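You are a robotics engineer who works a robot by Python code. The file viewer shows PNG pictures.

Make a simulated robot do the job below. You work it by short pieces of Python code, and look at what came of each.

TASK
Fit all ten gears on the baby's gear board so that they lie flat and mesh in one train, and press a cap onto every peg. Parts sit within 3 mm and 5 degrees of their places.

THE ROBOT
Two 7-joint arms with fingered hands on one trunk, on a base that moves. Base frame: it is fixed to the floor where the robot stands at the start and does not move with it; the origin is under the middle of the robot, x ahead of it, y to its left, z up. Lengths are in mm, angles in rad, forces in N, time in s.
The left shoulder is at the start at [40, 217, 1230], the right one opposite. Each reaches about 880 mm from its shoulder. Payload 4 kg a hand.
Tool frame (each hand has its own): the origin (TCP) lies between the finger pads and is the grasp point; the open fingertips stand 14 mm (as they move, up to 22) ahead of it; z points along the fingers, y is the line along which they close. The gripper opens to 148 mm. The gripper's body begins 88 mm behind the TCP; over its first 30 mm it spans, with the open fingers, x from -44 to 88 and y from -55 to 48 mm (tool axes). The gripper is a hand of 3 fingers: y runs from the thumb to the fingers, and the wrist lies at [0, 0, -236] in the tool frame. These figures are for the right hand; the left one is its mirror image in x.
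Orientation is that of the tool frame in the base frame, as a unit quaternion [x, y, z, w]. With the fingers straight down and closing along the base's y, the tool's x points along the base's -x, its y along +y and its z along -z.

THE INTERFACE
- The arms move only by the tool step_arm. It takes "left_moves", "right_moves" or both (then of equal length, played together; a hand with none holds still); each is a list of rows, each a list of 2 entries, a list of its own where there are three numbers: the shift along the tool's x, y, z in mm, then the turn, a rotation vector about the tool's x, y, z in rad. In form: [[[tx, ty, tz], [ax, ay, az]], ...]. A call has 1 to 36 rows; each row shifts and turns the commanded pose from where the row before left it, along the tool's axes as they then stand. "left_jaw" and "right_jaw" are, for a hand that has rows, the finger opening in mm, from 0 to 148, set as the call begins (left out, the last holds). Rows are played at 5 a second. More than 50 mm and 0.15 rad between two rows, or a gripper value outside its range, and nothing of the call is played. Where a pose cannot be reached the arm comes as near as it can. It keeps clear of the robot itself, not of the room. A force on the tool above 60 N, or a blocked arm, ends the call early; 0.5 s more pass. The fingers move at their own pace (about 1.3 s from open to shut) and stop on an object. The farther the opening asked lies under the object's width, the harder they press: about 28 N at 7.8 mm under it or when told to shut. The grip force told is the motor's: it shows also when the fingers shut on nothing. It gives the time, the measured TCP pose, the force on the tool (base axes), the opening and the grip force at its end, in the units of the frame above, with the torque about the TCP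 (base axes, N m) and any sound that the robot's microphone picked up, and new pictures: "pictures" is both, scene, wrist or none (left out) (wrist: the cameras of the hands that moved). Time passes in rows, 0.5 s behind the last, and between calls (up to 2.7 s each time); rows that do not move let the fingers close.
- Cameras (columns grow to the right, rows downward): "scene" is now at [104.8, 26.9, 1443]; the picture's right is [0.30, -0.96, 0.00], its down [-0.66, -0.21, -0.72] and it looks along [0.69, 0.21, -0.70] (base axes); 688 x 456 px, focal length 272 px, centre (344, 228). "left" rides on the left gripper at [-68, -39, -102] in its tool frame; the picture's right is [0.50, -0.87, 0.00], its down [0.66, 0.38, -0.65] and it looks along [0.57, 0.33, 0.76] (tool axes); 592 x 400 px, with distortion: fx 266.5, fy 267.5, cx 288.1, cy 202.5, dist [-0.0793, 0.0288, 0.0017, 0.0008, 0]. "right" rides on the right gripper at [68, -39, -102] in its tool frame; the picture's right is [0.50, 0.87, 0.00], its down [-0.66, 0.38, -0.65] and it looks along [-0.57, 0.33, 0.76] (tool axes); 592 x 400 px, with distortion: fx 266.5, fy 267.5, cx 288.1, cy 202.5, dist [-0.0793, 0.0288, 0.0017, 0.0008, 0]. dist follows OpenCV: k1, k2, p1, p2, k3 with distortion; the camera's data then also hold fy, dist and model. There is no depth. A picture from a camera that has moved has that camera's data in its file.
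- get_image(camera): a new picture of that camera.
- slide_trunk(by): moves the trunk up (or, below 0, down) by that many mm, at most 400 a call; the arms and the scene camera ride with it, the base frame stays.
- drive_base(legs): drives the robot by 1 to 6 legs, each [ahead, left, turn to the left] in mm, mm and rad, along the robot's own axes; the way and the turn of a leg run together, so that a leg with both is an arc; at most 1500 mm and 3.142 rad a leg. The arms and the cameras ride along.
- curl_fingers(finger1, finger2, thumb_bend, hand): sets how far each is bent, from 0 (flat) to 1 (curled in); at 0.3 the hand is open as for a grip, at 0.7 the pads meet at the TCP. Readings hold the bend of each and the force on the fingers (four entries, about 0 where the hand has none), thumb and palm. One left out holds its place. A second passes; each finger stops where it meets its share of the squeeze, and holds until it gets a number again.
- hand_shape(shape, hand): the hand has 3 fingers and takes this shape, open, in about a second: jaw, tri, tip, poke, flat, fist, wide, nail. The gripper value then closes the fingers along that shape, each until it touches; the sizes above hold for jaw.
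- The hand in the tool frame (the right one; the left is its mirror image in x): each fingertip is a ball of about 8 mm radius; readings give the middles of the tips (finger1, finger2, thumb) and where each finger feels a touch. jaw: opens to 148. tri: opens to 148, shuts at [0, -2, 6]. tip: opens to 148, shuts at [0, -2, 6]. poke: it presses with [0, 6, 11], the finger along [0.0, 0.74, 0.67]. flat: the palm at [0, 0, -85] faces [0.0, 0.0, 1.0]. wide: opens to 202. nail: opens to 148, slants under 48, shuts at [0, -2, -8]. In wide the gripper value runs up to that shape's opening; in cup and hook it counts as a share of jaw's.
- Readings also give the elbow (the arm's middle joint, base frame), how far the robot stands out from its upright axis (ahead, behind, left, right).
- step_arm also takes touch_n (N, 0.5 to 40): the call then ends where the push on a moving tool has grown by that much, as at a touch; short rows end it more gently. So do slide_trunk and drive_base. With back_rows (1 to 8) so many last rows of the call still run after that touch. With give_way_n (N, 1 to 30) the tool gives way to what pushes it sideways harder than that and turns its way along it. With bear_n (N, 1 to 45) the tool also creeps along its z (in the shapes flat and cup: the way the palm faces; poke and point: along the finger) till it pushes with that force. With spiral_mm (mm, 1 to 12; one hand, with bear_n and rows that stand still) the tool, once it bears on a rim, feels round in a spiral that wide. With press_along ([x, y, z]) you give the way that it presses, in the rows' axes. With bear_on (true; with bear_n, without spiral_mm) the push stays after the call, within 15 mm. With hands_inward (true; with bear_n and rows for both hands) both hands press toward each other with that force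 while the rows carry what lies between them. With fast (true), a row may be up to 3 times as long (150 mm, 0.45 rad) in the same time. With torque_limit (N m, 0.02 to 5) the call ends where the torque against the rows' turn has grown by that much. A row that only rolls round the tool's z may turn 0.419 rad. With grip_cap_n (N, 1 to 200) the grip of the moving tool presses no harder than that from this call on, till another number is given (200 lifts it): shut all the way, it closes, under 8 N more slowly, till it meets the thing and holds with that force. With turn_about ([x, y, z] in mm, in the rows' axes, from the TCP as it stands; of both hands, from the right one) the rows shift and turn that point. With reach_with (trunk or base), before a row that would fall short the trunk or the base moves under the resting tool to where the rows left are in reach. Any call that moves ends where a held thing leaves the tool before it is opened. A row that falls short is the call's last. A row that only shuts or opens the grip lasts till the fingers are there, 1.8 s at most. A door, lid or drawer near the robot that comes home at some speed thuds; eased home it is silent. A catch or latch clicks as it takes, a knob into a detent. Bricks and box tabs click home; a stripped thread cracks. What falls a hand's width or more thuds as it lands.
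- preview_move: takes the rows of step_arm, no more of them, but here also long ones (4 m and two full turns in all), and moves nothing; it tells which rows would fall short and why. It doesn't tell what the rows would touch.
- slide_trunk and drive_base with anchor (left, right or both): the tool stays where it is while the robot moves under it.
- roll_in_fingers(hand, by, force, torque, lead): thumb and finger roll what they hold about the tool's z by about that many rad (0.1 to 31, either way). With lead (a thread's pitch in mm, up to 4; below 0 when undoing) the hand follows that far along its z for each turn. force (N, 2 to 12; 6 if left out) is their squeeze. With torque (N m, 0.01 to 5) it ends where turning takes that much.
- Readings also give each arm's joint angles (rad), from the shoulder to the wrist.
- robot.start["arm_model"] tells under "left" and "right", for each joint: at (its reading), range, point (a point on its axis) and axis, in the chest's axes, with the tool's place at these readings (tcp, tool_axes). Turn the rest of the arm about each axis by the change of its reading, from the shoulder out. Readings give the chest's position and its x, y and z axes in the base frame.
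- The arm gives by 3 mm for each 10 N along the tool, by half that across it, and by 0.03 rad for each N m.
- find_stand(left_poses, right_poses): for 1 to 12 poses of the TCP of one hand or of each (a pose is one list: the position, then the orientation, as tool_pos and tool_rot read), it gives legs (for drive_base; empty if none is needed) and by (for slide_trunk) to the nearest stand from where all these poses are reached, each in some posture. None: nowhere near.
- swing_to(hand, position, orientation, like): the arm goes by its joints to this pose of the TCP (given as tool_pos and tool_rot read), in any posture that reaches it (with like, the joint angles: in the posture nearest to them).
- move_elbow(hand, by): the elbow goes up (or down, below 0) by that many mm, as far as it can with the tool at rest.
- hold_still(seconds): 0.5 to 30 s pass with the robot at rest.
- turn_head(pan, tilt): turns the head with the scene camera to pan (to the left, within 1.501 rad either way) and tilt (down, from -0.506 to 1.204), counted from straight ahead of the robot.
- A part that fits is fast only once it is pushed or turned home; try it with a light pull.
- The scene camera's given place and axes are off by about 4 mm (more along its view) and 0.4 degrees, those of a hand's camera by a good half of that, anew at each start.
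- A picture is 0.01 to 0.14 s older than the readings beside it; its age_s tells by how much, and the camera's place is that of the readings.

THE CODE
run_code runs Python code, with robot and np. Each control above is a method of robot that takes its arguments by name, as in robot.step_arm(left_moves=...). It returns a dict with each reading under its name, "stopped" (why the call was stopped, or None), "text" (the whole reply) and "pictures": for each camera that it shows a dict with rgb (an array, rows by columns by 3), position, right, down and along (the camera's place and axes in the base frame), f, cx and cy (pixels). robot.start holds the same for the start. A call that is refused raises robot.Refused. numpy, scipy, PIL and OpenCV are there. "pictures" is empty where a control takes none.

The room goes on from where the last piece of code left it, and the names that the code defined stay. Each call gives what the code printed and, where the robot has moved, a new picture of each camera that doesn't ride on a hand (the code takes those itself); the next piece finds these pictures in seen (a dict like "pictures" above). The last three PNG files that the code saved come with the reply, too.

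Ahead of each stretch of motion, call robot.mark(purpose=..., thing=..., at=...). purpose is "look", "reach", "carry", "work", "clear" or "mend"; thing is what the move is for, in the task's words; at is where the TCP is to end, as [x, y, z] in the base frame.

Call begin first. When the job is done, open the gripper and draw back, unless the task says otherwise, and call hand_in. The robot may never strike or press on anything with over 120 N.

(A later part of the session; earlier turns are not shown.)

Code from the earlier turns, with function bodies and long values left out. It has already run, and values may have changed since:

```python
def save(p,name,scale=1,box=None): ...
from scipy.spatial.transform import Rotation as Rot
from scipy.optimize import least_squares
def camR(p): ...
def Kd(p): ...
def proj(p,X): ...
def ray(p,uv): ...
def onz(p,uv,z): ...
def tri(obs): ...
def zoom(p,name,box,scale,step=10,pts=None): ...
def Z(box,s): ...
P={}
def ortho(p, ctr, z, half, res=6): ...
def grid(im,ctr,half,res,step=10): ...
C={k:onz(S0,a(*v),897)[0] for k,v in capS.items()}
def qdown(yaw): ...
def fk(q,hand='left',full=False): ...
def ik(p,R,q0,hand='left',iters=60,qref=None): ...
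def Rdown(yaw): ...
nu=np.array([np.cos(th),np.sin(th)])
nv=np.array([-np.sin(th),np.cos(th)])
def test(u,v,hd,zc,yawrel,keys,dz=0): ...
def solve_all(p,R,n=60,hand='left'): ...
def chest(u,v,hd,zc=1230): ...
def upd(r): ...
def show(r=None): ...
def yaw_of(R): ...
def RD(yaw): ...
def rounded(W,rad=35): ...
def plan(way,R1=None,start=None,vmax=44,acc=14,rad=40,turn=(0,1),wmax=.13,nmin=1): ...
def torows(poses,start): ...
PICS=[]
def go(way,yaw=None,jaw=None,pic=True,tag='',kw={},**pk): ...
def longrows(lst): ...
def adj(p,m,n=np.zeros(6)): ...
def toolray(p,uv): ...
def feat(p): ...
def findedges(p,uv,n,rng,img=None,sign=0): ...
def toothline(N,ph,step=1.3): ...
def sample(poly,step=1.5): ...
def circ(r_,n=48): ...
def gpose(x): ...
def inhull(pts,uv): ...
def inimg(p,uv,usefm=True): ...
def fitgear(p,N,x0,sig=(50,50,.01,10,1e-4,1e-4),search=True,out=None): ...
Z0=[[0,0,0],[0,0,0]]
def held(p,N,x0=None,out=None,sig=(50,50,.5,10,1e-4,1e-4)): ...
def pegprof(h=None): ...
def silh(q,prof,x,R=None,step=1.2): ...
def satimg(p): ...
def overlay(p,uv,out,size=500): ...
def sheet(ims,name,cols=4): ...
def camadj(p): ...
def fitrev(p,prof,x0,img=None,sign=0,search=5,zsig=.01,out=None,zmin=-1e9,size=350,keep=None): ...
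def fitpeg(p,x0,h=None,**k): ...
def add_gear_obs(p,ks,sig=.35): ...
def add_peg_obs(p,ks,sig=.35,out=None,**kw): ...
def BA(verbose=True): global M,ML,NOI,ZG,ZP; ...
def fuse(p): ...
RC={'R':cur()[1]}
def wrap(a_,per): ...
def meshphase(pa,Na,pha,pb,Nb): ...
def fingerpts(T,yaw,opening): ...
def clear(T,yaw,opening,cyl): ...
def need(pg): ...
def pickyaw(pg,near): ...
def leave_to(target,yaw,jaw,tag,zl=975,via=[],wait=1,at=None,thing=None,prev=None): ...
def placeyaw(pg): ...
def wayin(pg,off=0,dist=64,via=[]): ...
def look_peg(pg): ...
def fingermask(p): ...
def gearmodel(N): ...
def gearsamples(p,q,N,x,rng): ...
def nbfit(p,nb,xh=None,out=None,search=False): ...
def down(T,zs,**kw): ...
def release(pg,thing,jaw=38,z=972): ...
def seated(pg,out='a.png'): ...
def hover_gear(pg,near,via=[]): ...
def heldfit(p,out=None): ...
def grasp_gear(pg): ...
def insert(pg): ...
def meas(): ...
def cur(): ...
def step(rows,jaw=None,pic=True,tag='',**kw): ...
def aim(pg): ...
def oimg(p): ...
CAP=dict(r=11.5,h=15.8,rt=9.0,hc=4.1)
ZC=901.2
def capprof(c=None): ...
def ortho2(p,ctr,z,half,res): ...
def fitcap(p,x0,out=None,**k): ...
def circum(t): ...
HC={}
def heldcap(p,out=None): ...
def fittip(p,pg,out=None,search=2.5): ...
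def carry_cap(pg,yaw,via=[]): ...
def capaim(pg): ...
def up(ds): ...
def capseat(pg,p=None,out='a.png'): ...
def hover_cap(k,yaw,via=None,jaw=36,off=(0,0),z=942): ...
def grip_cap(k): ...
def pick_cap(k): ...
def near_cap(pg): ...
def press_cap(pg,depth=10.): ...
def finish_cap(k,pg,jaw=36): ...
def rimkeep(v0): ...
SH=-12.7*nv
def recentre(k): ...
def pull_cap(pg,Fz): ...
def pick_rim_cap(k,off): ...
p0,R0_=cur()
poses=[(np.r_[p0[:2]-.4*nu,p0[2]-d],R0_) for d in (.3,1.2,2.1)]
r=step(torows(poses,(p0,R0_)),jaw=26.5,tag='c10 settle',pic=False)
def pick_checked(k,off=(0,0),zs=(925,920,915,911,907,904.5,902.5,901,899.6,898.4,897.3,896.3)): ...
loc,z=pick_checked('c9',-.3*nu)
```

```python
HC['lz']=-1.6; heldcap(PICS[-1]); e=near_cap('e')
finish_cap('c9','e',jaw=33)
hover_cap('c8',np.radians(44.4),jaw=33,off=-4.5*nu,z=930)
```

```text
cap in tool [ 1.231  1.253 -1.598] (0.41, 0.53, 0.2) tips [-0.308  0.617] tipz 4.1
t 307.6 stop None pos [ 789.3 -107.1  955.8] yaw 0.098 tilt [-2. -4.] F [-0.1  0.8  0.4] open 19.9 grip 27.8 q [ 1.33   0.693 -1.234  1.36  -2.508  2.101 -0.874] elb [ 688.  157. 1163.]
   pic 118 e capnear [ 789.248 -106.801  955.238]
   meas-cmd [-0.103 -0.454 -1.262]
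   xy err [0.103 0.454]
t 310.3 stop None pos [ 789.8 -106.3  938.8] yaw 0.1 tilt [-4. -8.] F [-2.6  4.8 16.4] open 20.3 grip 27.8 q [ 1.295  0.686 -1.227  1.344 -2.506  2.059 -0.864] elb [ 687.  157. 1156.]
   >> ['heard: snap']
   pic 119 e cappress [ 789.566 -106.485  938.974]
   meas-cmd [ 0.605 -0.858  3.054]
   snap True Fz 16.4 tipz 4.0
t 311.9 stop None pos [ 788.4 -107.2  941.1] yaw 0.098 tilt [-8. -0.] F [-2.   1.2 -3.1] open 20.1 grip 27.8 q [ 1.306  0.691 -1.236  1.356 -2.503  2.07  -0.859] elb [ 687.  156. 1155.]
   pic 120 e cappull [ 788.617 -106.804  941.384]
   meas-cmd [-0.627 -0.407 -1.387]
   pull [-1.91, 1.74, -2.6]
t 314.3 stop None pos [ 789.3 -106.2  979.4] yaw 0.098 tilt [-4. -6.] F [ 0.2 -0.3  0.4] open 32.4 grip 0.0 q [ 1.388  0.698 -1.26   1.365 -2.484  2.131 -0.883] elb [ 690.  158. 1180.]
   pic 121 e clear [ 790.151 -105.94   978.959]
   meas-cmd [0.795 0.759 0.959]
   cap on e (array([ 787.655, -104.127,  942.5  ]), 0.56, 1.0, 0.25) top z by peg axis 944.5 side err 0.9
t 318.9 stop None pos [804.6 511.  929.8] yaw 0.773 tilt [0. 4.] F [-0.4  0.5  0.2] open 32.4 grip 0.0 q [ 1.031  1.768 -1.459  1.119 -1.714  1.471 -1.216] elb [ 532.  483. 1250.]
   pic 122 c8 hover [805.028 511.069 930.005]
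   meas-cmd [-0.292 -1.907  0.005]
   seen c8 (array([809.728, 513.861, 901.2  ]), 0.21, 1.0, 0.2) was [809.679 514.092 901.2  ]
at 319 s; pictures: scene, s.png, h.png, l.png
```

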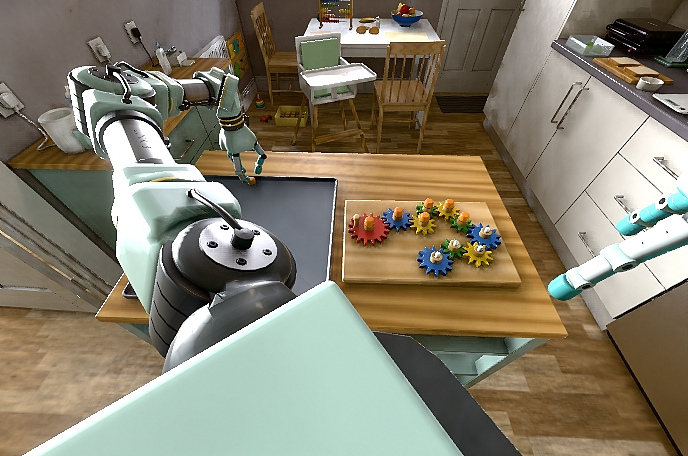

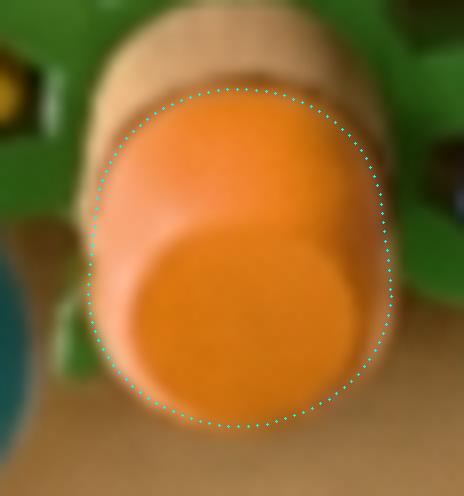

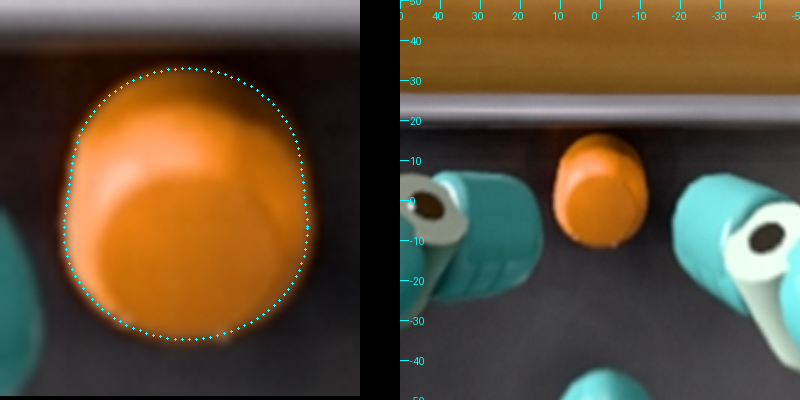

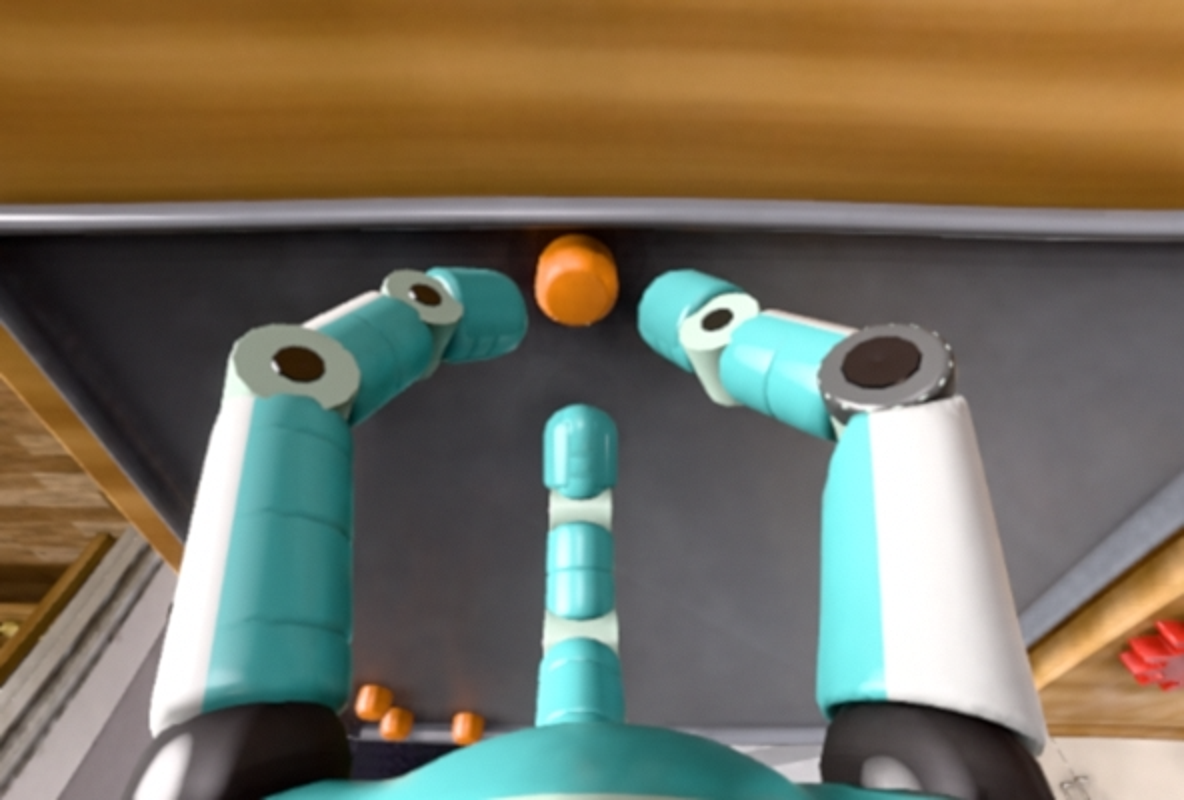

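```python
k='c8'; off=-3.2*nu; T=C[k][:2]+off
go([[*T,916.5]],None,jaw=29.3,tag=k+' low',vmax=9,acc=5)
p=PICS[-1]; f=fitcap(p,C[k],search=2); T=.5*(f[0][:2]+C[k][:2])+off; print('   seen',f,'err',T-meas()[:2])
RC['p']=.35*RC['p']+.65*meas()
r=down(T,[913,910,907,904.5,902.5,901,899.6,898.4,897.3,896.3],touch_n=2,tag=k+' touch')
p=PICS[-1]; f=fitcap(p,C[k],search=2); loc=p['tR'].inv().apply(f[0]-p['tp']); C[k]=f[0]; print('   cap rel',loc,(f[0]-p['tp'])[:2]@np.c_[nu,nv],r['left_finger forces']); save(p,'l.png',2)
```

```text
t 319.8 stop None pos [806.9 513.  916.6] yaw 0.773 tilt [-1.  2.] F [-0.2 -0.6  0. ] open 28.6 grip 0.1 q [ 1.026  1.744 -1.497  1.087 -1.672  1.429 -1.222] elb [ 540.  483. 1245.]
   pic 123 c8 low [806.404 513.059 916.921]
   meas-cmd [-0.225 -0.008  0.421]
   seen (array([808.248, 514.2  , 901.2  ]), 0.29, 0.9, 0.35) err [-0.515  0.177]
t 321.8 stop stopped in row 8 (left hand): the force on the tool changed by as much as was asked; the commanded pose now lies on the row's line, as far along as the tool got pos [806.7 513.5 900. ] yaw 0.775 tilt [-2.  4.] F [-1.2 -0.5  1. ] open 29.3 grip 0.2 q [ 1.018  1.728 -1.543  1.077 -1.621  1.37  -1.21 ] elb [ 543.  477. 1241.]
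   pic 124 c8 touch [806.309 512.777 900.364]
   meas-cmd [ 0.42  -0.459  4.064]
   cap rel [-2.967 -1.134 -0.834] [3.136 0.502] [0.4, 0.0, 0.1, 0.1, 0.0, 0.1]
at 322 s; pictures: scene, l.png
```

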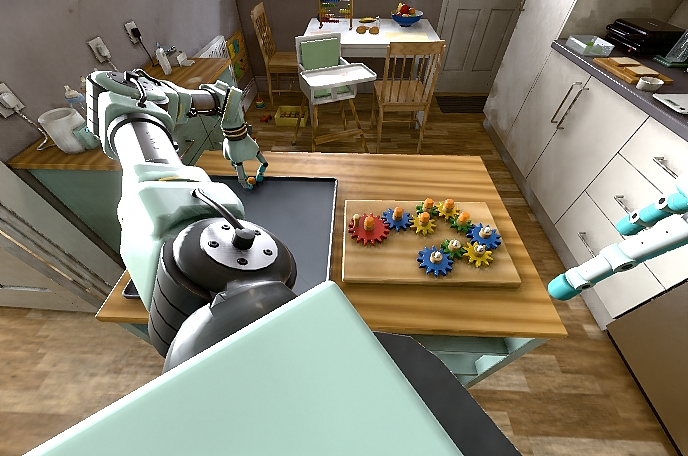

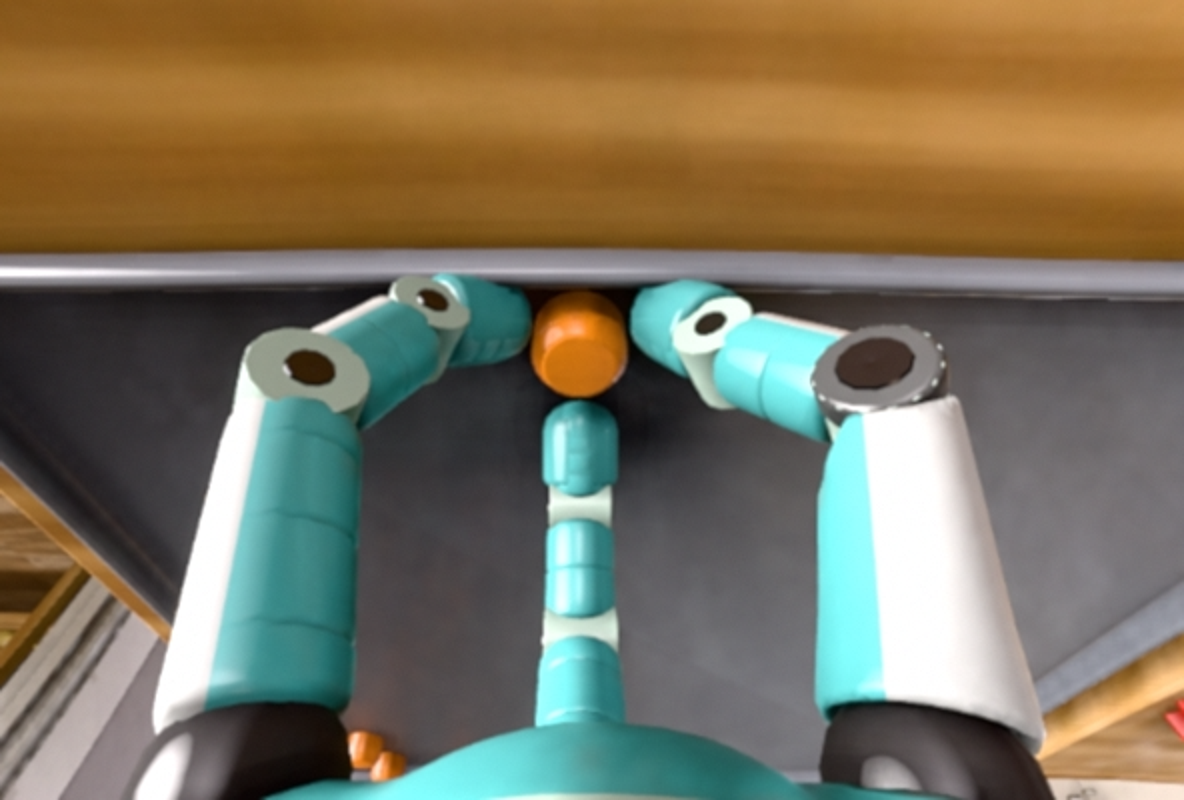

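```python
p0,R0_=cur()
poses=[(np.r_[p0[:2]+d*nu+.3*nv,p0[2]-.3],R0_) for d in (.3,1.3,1.3)]
r=step(torows(poses,(p0,R0_)),jaw=23,tag='c8 narrow'); print(r['left_finger forces'],r['left_fingertips'])
p=PICS[-1]; f=fitcap(p,C[k],search=2.5); loc=p['tR'].inv().apply(f[0]-p['tp']); print('   cap rel',loc,f[1:]); save(p,'l.png',2)
assert np.hypot(*loc[:2])<2.2
grip_cap('c8'); carry_cap('d',0.); e=near_cap('d')
```

```text
t 323.2 stop None pos [806.3 514.1 901. ] yaw 0.773 tilt [-2.  4.] F [ 0.5  0.1 -0.4] open 26.0 grip 8.3 q [ 1.018  1.726 -1.543  1.07  -1.618  1.372 -1.216] elb [ 545.  479. 1238.]
   pic 125 c8 narrow [806.77  514.247 900.59 ]
   meas-cmd [-0.724  0.857  0.525]
[5.8, 5.6, 0.1, 0.0, 6.2, 0.0] [[-13.9, 7.3, 4.5], [14.5, 7.9, 3.8], [0.1, -17.6, 4.8]]
   cap rel [ 1.525 -0.779 -0.615] (0.18, 0.48, 0.49)
t 324.2 stop None pos [806.3 514.2 901.1] yaw 0.773 tilt [-2.  4.] F [ 0.6 -0.9 -0.2] open 25.5 grip 19.6 q [ 1.018  1.726 -1.545  1.07  -1.618  1.372 -1.216] elb [ 545.  479. 1238.]
   pic 126 c8 grip [806.771 514.347 900.639]
   meas-cmd [-0.723  0.957  0.574]
   forces [14.6, 14.1, 0.0, 0.0, 14.9, 0.0]
Traceback (most recent call last):
  File "code88", line 7, in <module>
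    grip_cap('c8'); carry_cap('d',0.); e=near_cap('d')
    ~~~~~~~~^^^^^^
  File "code70", line 13, in grip_cap
    assert 16<r['left_opening']<24 and r['left_grasp_force']>8,'grip'
           ^^^^^^^^^^^^^^^^^^^^^^^^^^^^^^^^^^^^^^^^^^^^^^^^^^^
AssertionError: grip
at 324 s; pictures: scene, l.png
```

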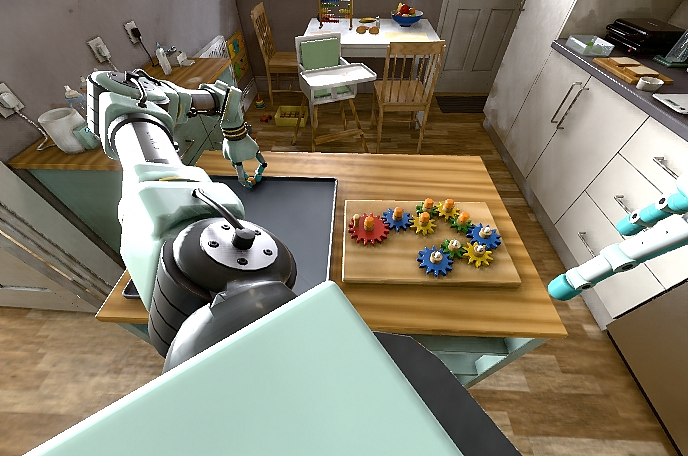

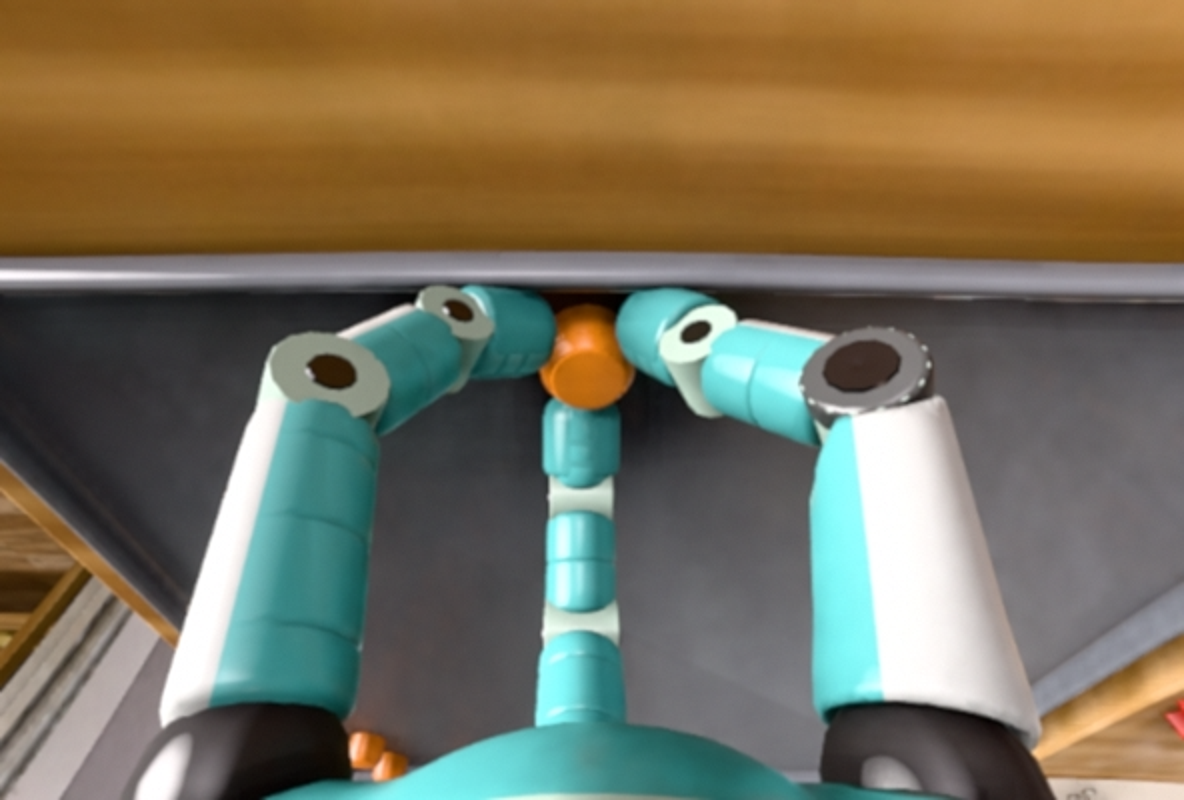

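```python
def grip_cap(k):
    r=step([Z0]*4,jaw=0,grip_cap_n=28,tag=k+' grip'); p=PICS[-1]; ff=r['left_finger forces']; print('   forces',ff)
    assert 16<r['left_opening']<27 and min(ff[0],ff[1],ff[4])>6,'grip'
    HC['lz']=.35*(p['tp'][2]-ZC)+.65*-1.7; ims=[]; heldcap(p,ims); sheet(ims,'g.png')
p=PICS[-1]; HC['lz']=-1.4; heldcap(p)
carry_cap('d',0.); e=near_cap('d')
```

```text
cap in tool [ 1.787 -0.926 -1.397] (0.27, 0.44, 0.44) tips [ 0.406 -2.085] tipz 3.9
t 329.3 stop None pos [ 766.7 -156.3  991.2] yaw 0.004 tilt [ 0. -8.] F [-0.5 -0.3  0.5] open 25.5 grip 19.4 q [ 1.431  0.586 -1.297  1.326 -2.477  2.136 -0.899] elb [ 687.  114. 1193.]
   pic 127 d capover [ 765.809 -156.254  990.879]
   meas-cmd [1.509 2.21  2.879]
   cap in tool [ 1.771 -1.039 -1.405] (0.76, 0.5, 0.09) tips [ 2.233 -1.829] tipz 3.6
   peg d (array([ 762.73, -159.72,  938.87]), 0.14, 0.54, 0.58) was [ 762.514 -159.391  938.87 ]
t 330.4 stop None pos [ 764.2 -158.   956.4] yaw 0.004 tilt [ 4. -4.] F [0.9 0.7 0.1] open 25.5 grip 19.9 q [ 1.367  0.578 -1.29   1.321 -2.484  2.072 -0.866] elb [ 685.  112. 1172.]
   pic 128 d capnear [ 763.945 -158.5    957.029]
   meas-cmd [-0.565 -0.254  0.529]
   xy err [0.565 0.254]
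at 330 s; pictures: scene, a.png, l.png
```

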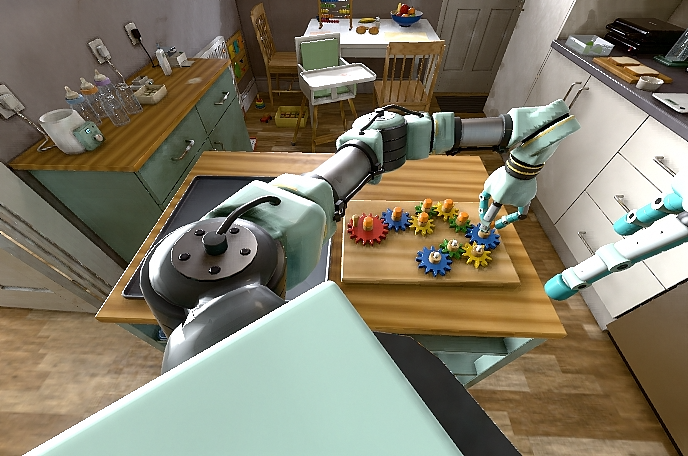

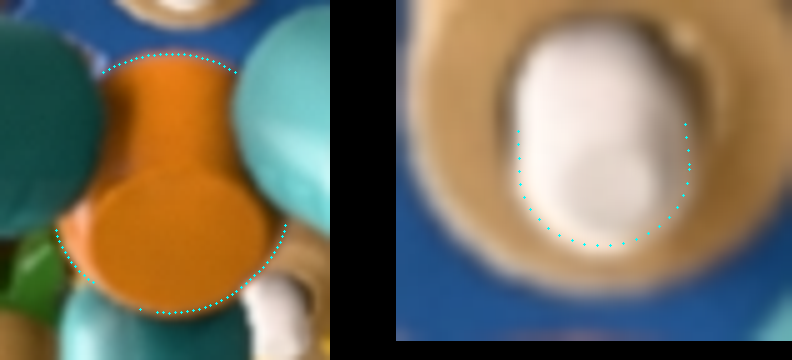

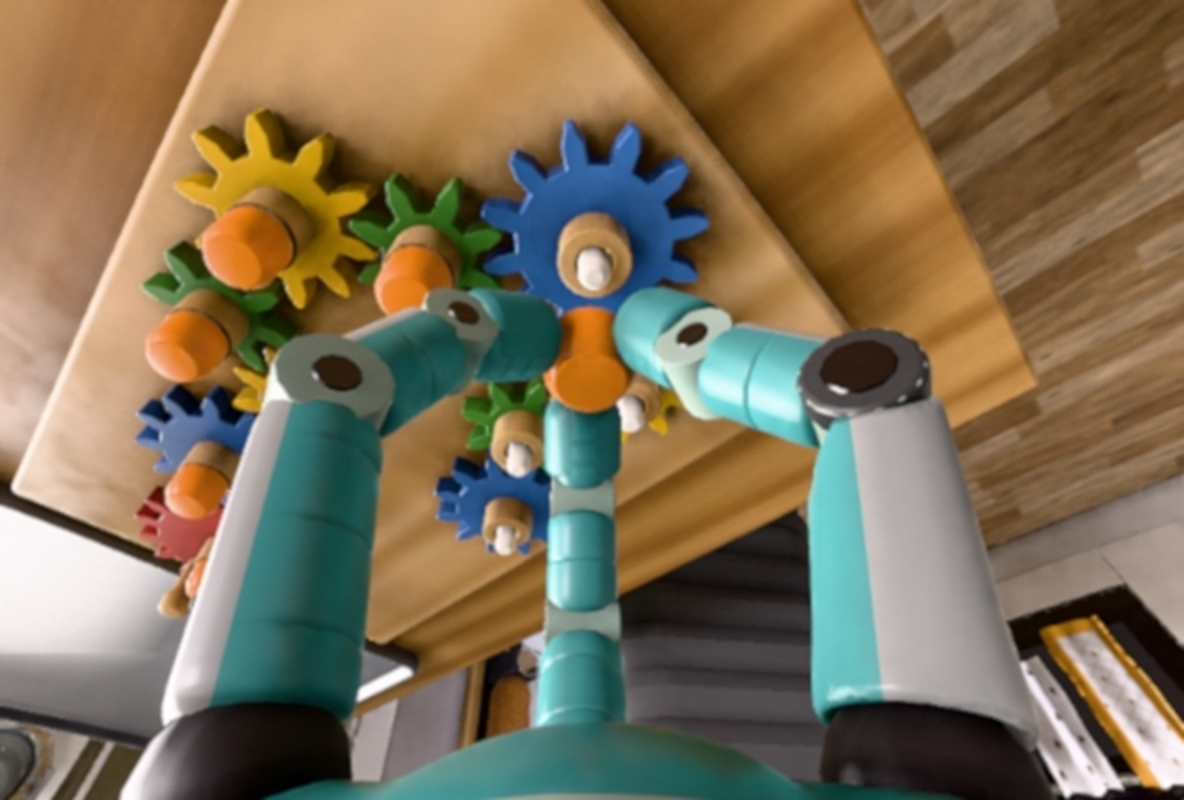

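```python
finish_cap('c8','d',jaw=34)
ctr=np.r_[(C['c1'][:2]+C['c2'][:2]+C['c3'][:2])/3-SH,0]
sheet([ortho2(PICS[i],ctr,897,80,3.2) for i in (2,3,47)],'a.png',3); print('ctr uv',ctr[:2]@np.c_[nu,nv])
for k in ('c1','c2','c3'): print(k,C[k][:2]@np.c_[nu,nv])
```

```text
t 333.0 stop None pos [ 764.1 -158.4  939.7] yaw 0.004 tilt [ 2. -4.] F [-1.5  2.4 13.8] open 26.3 grip 28.1 q [ 1.335  0.567 -1.288  1.293 -2.484  2.032 -0.864] elb [ 681.  109. 1163.]
   >> ['heard: snap']
   pic 129 d cappress [ 764.409 -158.473  939.147]
   meas-cmd [ 0.124 -0.587  3.807]
   snap True Fz 13.8 tipz 2.7
t 334.0 stop None pos [ 764.1 -157.9  940.3] yaw 0.002 tilt [-2. -0.] F [-2.  -1.8 -2.2] open 26.2 grip 27.8 q [ 1.342  0.572 -1.295  1.304 -2.48   2.039 -0.862] elb [ 682.  114. 1162.]
   pic 130 d cappull [ 764.413 -158.123  939.576]
   meas-cmd [ 0.177  0.554 -3.085]
   pull [-2.33, 0.84, -1.01]
t 334.7 stop None pos [ 764.2 -157.8  940.7] yaw 0.002 tilt [-2.  2.] F [-3.   0.3 -6.7] open 26.1 grip 28.1 q [ 1.344  0.572 -1.297  1.304 -2.478  2.042 -0.862] elb [ 681.  115. 1163.]
   pic 131 d pull2 [ 764.58  -158.037  939.93 ]
   meas-cmd [ 0.442  0.157 -1.754]
   pull2 -6.12
t 337.6 stop None pos [ 764.6 -159.1  977.6] yaw 0.002 tilt [-2. -2.] F [ 0.2 -0.4 -0.8] open 34.7 grip 0.1 q [ 1.421  0.578 -1.318  1.316 -2.456  2.098 -0.88 ] elb [ 683.  112. 1187.]
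   pic 132 d clear [ 764.192 -158.83   978.015]
   meas-cmd [-0.396 -0.591  0.015]
   cap on d (array([ 762.015, -159.473,  942.5  ]), 0.52, 1.0, 0.12) top z by peg axis 943.2 side err 0.3
ctr uv [556.677 432.105]
c1 [538.856 381.465]
c2 [544.39  434.987]
c3 [586.785 441.764]
at 338 s; pictures: scene, s.png, l.png, a.png
```

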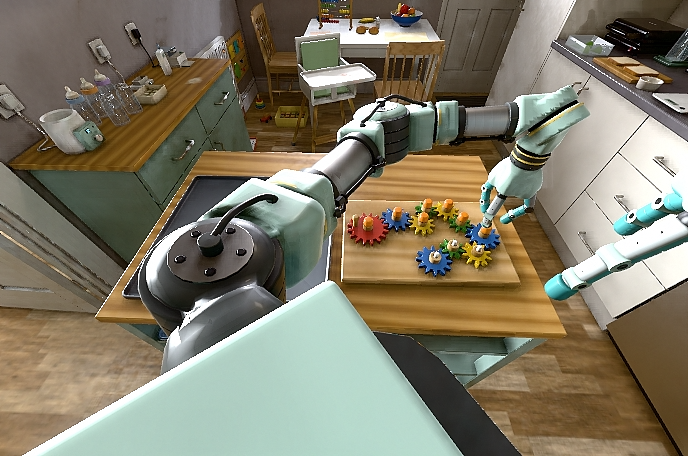

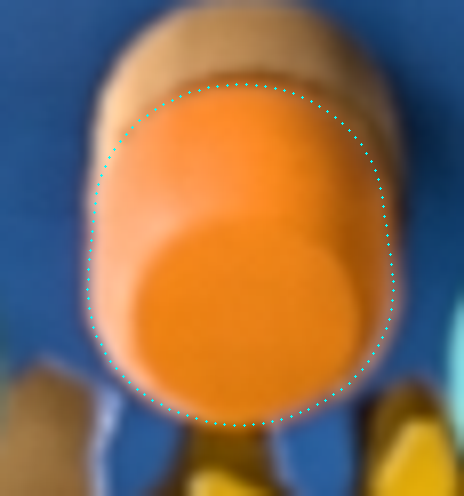

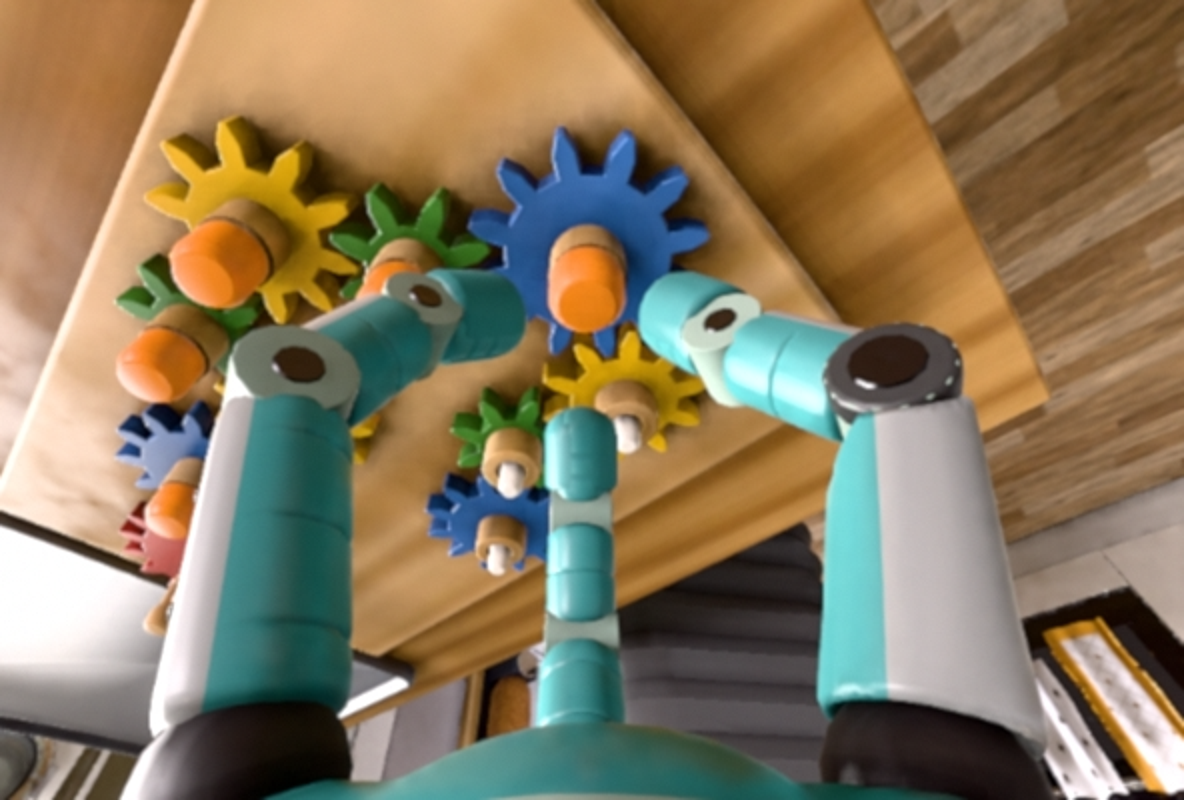

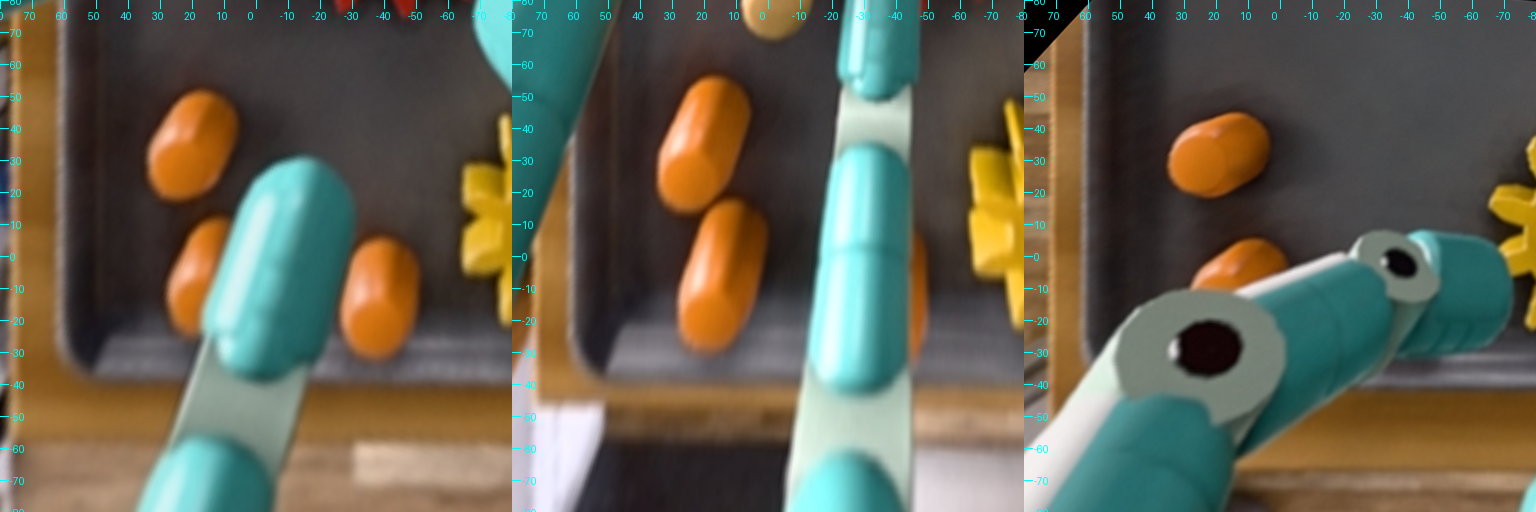

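```python
VIA=[[725,200,998],[600,460,995]]
rows,_=plan(VIA+[[*C['c3'][:2],940],[*C['c3'][:2],900],[*C['c1'][:2],900],[*C['c1'][:2],985]],RD(-.27),rad=120,vmax=49); print(len(rows),robot.preview_move(left_moves=rows)['text'])
hover_cap('c3',np.radians(10),via=VIA,jaw=34,z=935)
p=PICS[-1]
for k in ('c1','c2'): print(k,fitcap(p,C[k],search=5),C[k])
```

```text
24 every row is in reach
left fingertips at the last pose, as now bent (base frame): [[452.0, 510.0, 978.0], [411.0, 521.0, 978.0], [421.0, 479.0, 979.0]]
t 342.7 stop None pos [458.5 574.4 934. ] yaw 0.172 tilt [ 1. -8.] F [-0.7 -0.5  0.3] open 34.2 grip 0.1 q [ 0.874  2.519 -2.061  1.95  -1.306  0.675 -1.845] elb [ 307.  506. 1397.]
   pic 133 c3 hover [458.913 574.051 934.228]
   meas-cmd [ 0.122  0.48  -0.772]
   seen c3 (array([459.078, 573.352, 901.2  ]), 0.22, 1.0, 0.22) was [458.791 573.571 901.2  ]
c1 (array([426.844, 502.578, 901.2  ]), 0.13, 0.48, 0.03) [427.326 503.263 901.2  ]
c2 (array([419.724, 556.944, 901.2  ]), 0.15, 0.53, 0.06) [419.404 556.484 901.2  ]
at 343 s; pictures: scene, h.png, l.png
```

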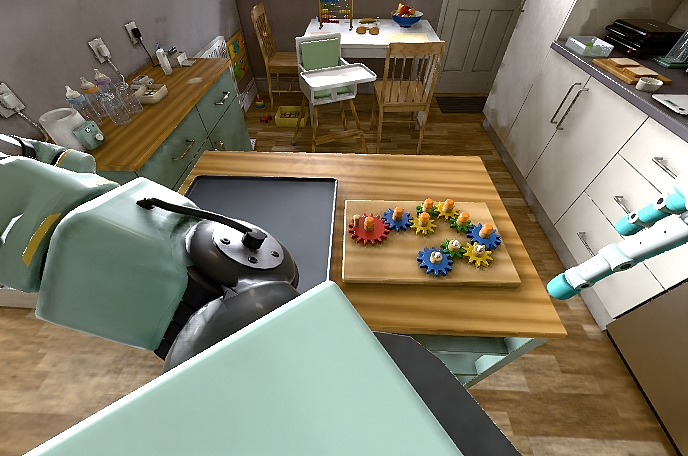

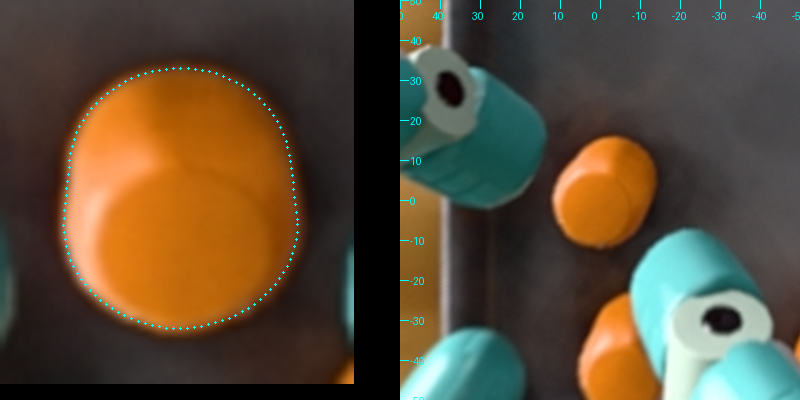

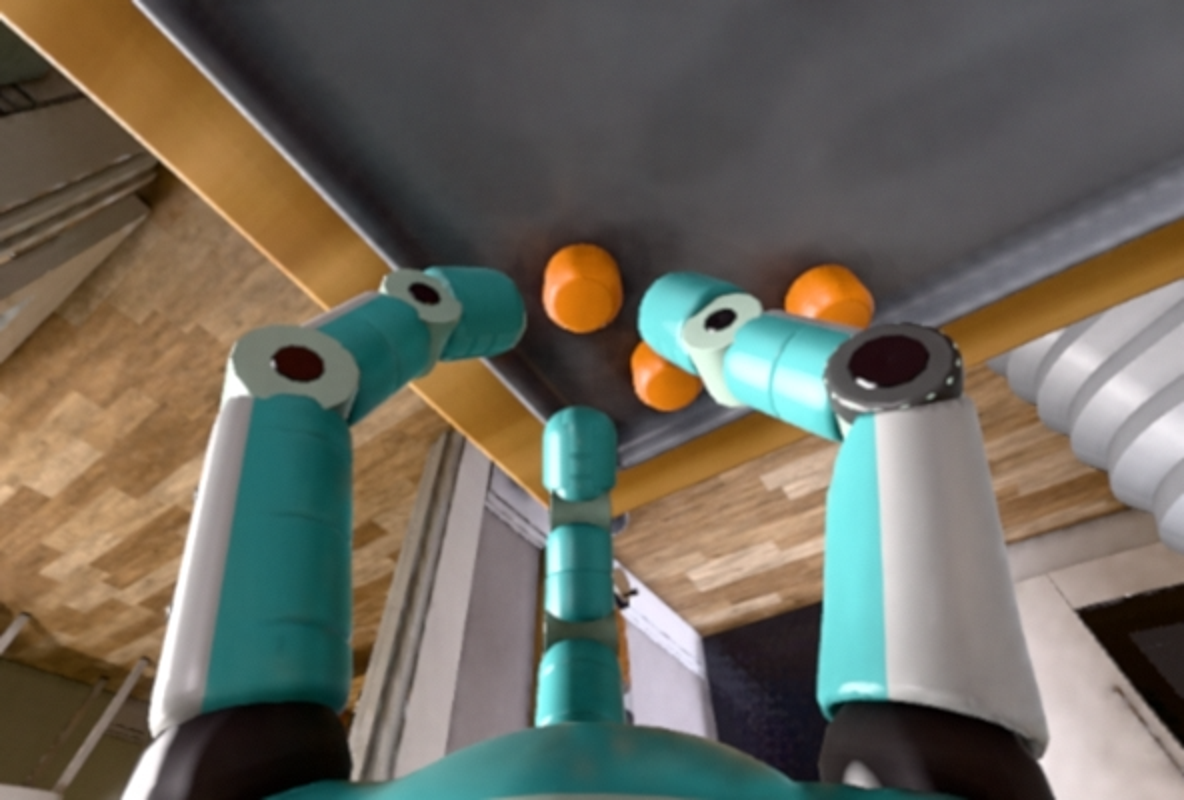

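```python
loc,z=pick_checked('c3',zs=(930,925,920,915,911,907,904.5,902.5,901,899.6,898.4,897.3,896.3))
assert np.hypot(*loc[:2])<2.8 and z<901.7
grip_cap('c3'); carry_cap('c',-.3,via=[[600,460,995],[715,200,1000]]); e=near_cap('c')
```

```text
t 345.5 stop stopped in row 12 (left hand): the force on the tool changed by as much as was asked; the commanded pose now lies on the row's line, as far along as the tool got pos [459.7 573.4 899.7] yaw 0.172 tilt [ 1. -6.] F [-1.   0.9  0.5] open 34.8 grip 0.0 q [ 0.871  2.428 -2.152  1.927 -1.267  0.538 -1.796] elb [ 331.  512. 1381.]
   pic 134 c3 touch [459.971 573.315 899.802]
   meas-cmd [ 0.893 -0.037  3.502]
   cap rel [ 0.537 -0.353 -1.396] [0.7, 0.5, 0.0, 0.0, 0.2, 0.0]
t 347.3 stop None pos [459.7 573.1 899.4] yaw 0.172 tilt [ 1. -8.] F [ 0.3 -0.4  0.2] open 20.5 grip 28.4 q [ 0.873  2.428 -2.152  1.927 -1.267  0.536 -1.796] elb [ 331.  512. 1381.]
   pic 135 c3 grip [459.936 572.996 899.524]
   meas-cmd [-0.035 -0.319 -0.278]
   forces [25.4, 25.8, 0.1, 0.1, 26.6, 0.0]
   cap in tool [ 1.11   0.72  -1.692] (0.15, 0.49, 0.45) tips [0.489 0.703] tipz 4.5
t 352.7 stop None pos [ 700.6 -131.   996.7] yaw -0.297 tilt [0. 0.] F [-1.3  0.  -0.8] open 20.8 grip 21.6 q [-1.148  2.555  0.925  1.67  -1.625  1.365 -0.658] elb [ 674.  132. 1339.]
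   >> ['left hand out of reach, approached as far as the arm can: row 22 (row 22: joint 1, 2 at its end (1 is at the shoulder); short by 8.0 mm and 0.0 rad)']
   pic 136 c capover [ 700.529 -131.451  997.06 ]
   meas-cmd [ 0.482 11.376  9.06 ]
   cap in tool [ 0.139  0.805 -1.693] (0.73, 0.46, 0.04) tips [-0.221 -0.212] tipz 4.7
   peg c (array([ 699.709, -142.794,  938.87 ]), 0.24, 0.54, 0.37) was [ 699.199 -141.811  938.87 ]
t 354.3 stop None pos [ 698.8 -130.7  997. ] yaw -0.297 tilt [ 2. -2.] F [-0.2  0.1 -0.2] open 20.8 grip 19.7 q [-1.148  2.553  0.923  1.674 -1.627  1.363 -0.654] elb [ 674.  132. 1339.]
   >> ['left hand out of reach, approached as far as the arm can: row 1 (row 1: joint 1, 2 at its end (1 is at the shoulder); short by 4.0 mm and 0.0 rad)']
   pic 137 c capnear [ 699.252 -130.528  997.007]
   meas-cmd [-0.033 12.163 40.507]
   xy err [  0.033 -12.163]
at 354 s; pictures: scene, g.png, a.png, l.png
```

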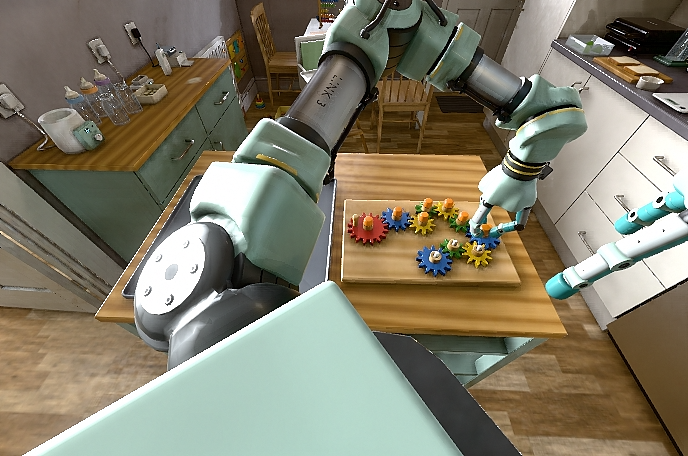

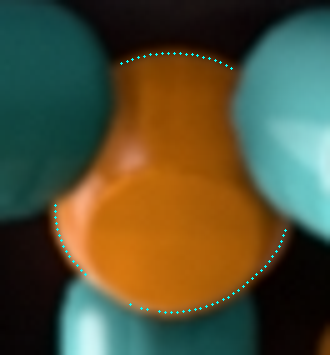

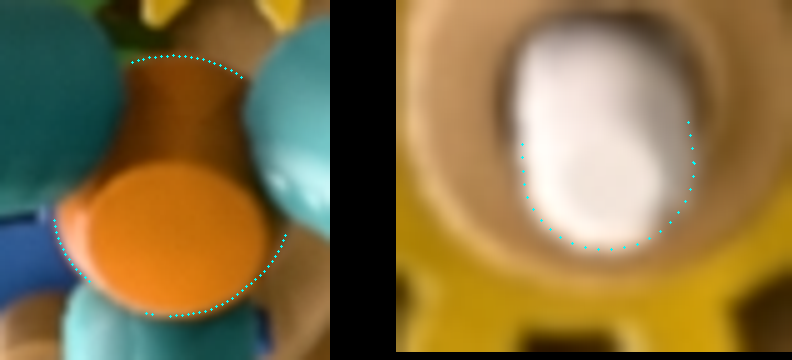

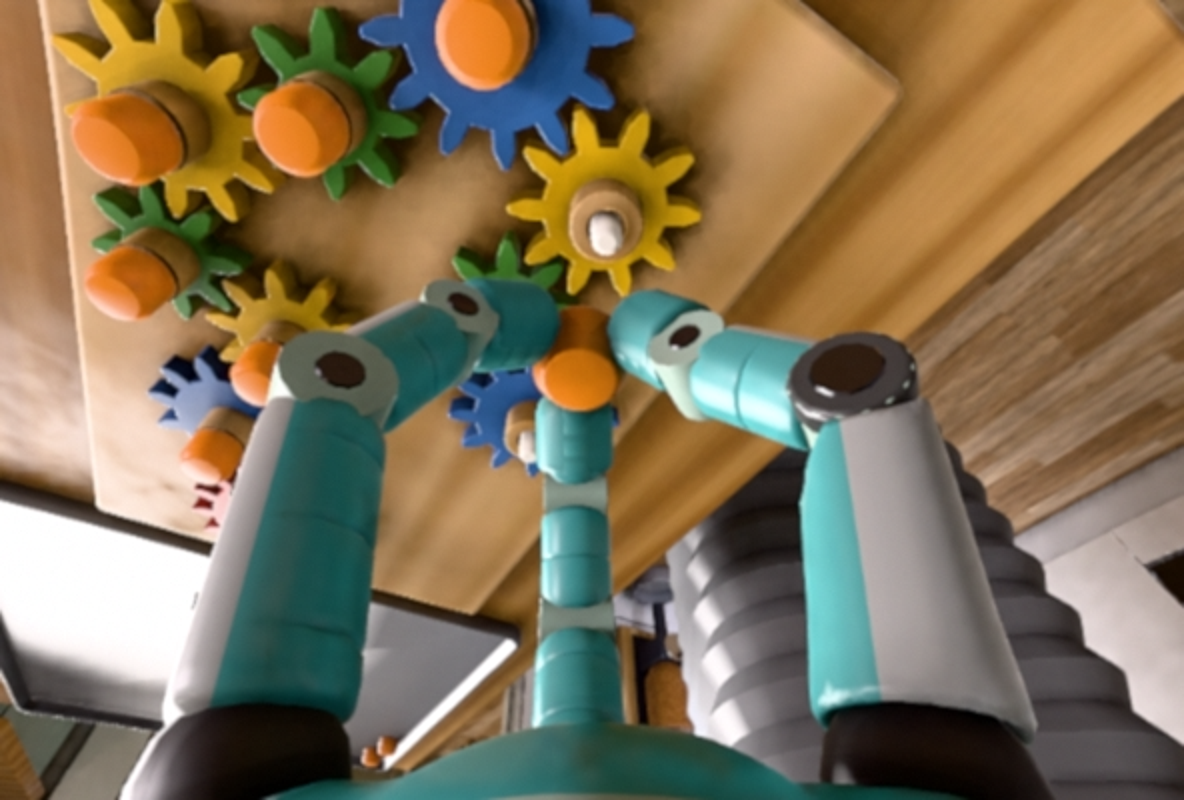

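```python
def captilt(p,out=None):
    q=camadj(p); cc=circum(p['tips']); f=fitcap(p,p['tp']+p['tR'].apply(np.r_[cc,HC['lz']]),search=1.5)
    x=np.r_[f[0],0,0]; x0=x.copy()
    for rng in (3,2,1.5,1.5):
        R=Rot.from_rotvec([x[3],x[4],0]); X,n=silh(q,capprof(),x[:3],R); uv=proj(q,R.apply(X)+x[:3]); ok=inimg(p,uv); X,n,uv=X[ok],n[ok],uv[ok]
        d,g=findedges(p,uv,n,rng); w=np.clip(g/8,0,1)
        P2,T2=circ(CAP['rt'],48); X2=np.c_[P2,np.zeros(48)]; W=R.apply(X2)+x[:3]; uv2=proj(q,W); n2=uv2-uv2.mean(0); t2=proj(q,W+.1*R.apply(np.c_[T2,np.zeros(48)]))-uv2; n2=np.c_[t2[:,1],-t2[:,0]]/np.linalg.norm(t2,axis=1)[:,None]
        ok2=inimg(p,uv2)&(uv2[:,1]<uv2[:,1].mean()+5); d2,g2=findedges(p,uv2[ok2],n2[ok2],rng)
        XX=np.r_[X,X2[ok2]]; E=np.r_[uv+n*d[:,None],uv2[ok2]+n2[ok2]*d2[:,None]]; NN=np.r_[n,n2[ok2]]; WW=np.r_[w,np.clip(g2/3,0,1)]
        fn=lambda y: np.r_[((proj(q,Rot.from_rotvec([y[3],y[4],0]).apply(XX)+y[:3])-E)*NN).sum(1)*WW,(y[2]-x0[2])/.3,y[3:]/.3]
        s=least_squares(fn,x,loss='soft_l1',f_scale=.3,x_scale=[1,1,1,.05,.05]); x=s.x
    R=Rot.from_rotvec([x[3],x[4],0])
    if out is not None: overlay(p,proj(q,R.apply(XX)+x[:3]),out,420)
    ax=p['tR'].inv().apply(R.apply([0,0,-1.])); top=p['tR'].inv().apply(x[:3]-p['tp']); return top,ax,round(float(np.sqrt(np.mean(s.fun**2))),2)
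ims=[]
for i in (69,85,99,108,117,127,135,136,137):
    HC_lz=HC['lz']; t_,ax,rms=captilt(PICS[i],ims); print(i,PICS[i]['tag'],t_,np.degrees(ax[:2]).round(1),rms,PICS[i]['tips'].tolist())
sheet(ims[-6:],'a.png',3)
RC['p']=meas(); RC['R']=PICS[-1]['tR']
for pg in 'cba':
    rows,_=plan([[*P[pg][:2],990],[*P[pg][:2],930]],RD(-.3),rad=10); print(pg,robot.preview_move(left_moves=rows)['text'])
```

```text
69 j capover [ 3.05  -0.355 -2.343] [-0.7  4. ] 0.59 [[-10.4, 7.0, 5.6], [16.2, 9.6, 5.0], [0.3, -15.3, 4.9]]
85 h capover [ 1.966  2.067 -1.834] [-2.1  2.2] 0.61 [[-12.6, 7.5, 5.1], [16.0, 9.4, 5.2], [0.1, -13.6, 4.9]]
99 g capover [-0.166  1.919 -1.912] [ 0.2 -0.9] 0.6 [[-15.3, 8.7, 4.4], [14.0, 7.8, 4.8], [-0.2, -14.3, 5.2]]
108 f capover [ 1.388 -0.287 -1.716] [-0.9  2.7] 0.62 [[-13.8, 7.8, 5.1], [14.4, 8.6, 5.4], [0.1, -15.7, 4.5]]
117 e capover [ 0.608  0.547 -2.753] [-0.4  1. ] 0.59 [[-13.5, 8.4, 3.0], [13.0, 8.2, 4.9], [-0.3, -14.7, 4.3]]
127 d capover [ 1.794 -1.654 -1.739] [-1.2  4.2] 0.56 [[-11.9, 7.2, 2.9], [15.6, 8.3, 4.1], [0.4, -18.5, 3.9]]
135 c3 grip [-0.816 -1.098 -4.628] [0.5 4.9] 1.22 [[-14.4, 6.9, 4.5], [12.9, 11.0, 4.5], [-0.4, -15.4, 4.4]]
136 c capover [-0.092  0.364 -1.741] [1.3 2.2] 0.66 [[-14.9, 5.6, 5.1], [12.6, 9.0, 3.8], [-0.3, -16.0, 5.3]]
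137 c capnear [ 1.    -0.104 -1.806] [-0.2  1.7] 0.62 [[-13.3, 7.5, 5.0], [15.5, 5.9, 4.9], [0.2, -17.6, 4.1]]
c left hand would fall short: row 1, 2, 3, 4, 5 (row 1: joint 1, 2 at its end (1 is at the shoulder); short by 5.0 mm and 0.0 rad; another posture of the arm reaches the last pose; with reach_with the robot looks for a place from which the rows are in reach)
left fingertips at the last pose, as now bent (base frame): [[716.0, -138.0, 924.0], [689.0, -131.0, 924.0], [696.0, -158.0, 924.0]]
b every row is in reach
left fingertips at the last pose, as now bent (base frame): [[716.0, -84.0, 924.0], [689.0, -78.0, 924.0], [697.0, -104.0, 924.0]]
a every row is in reach
left fingertips at the last pose, as now bent (base frame): [[671.0, -45.0, 924.0], [644.0, -38.0, 924.0], [651.0, -65.0, 924.0]]
at 354 s; pictures: scene, a.png
```

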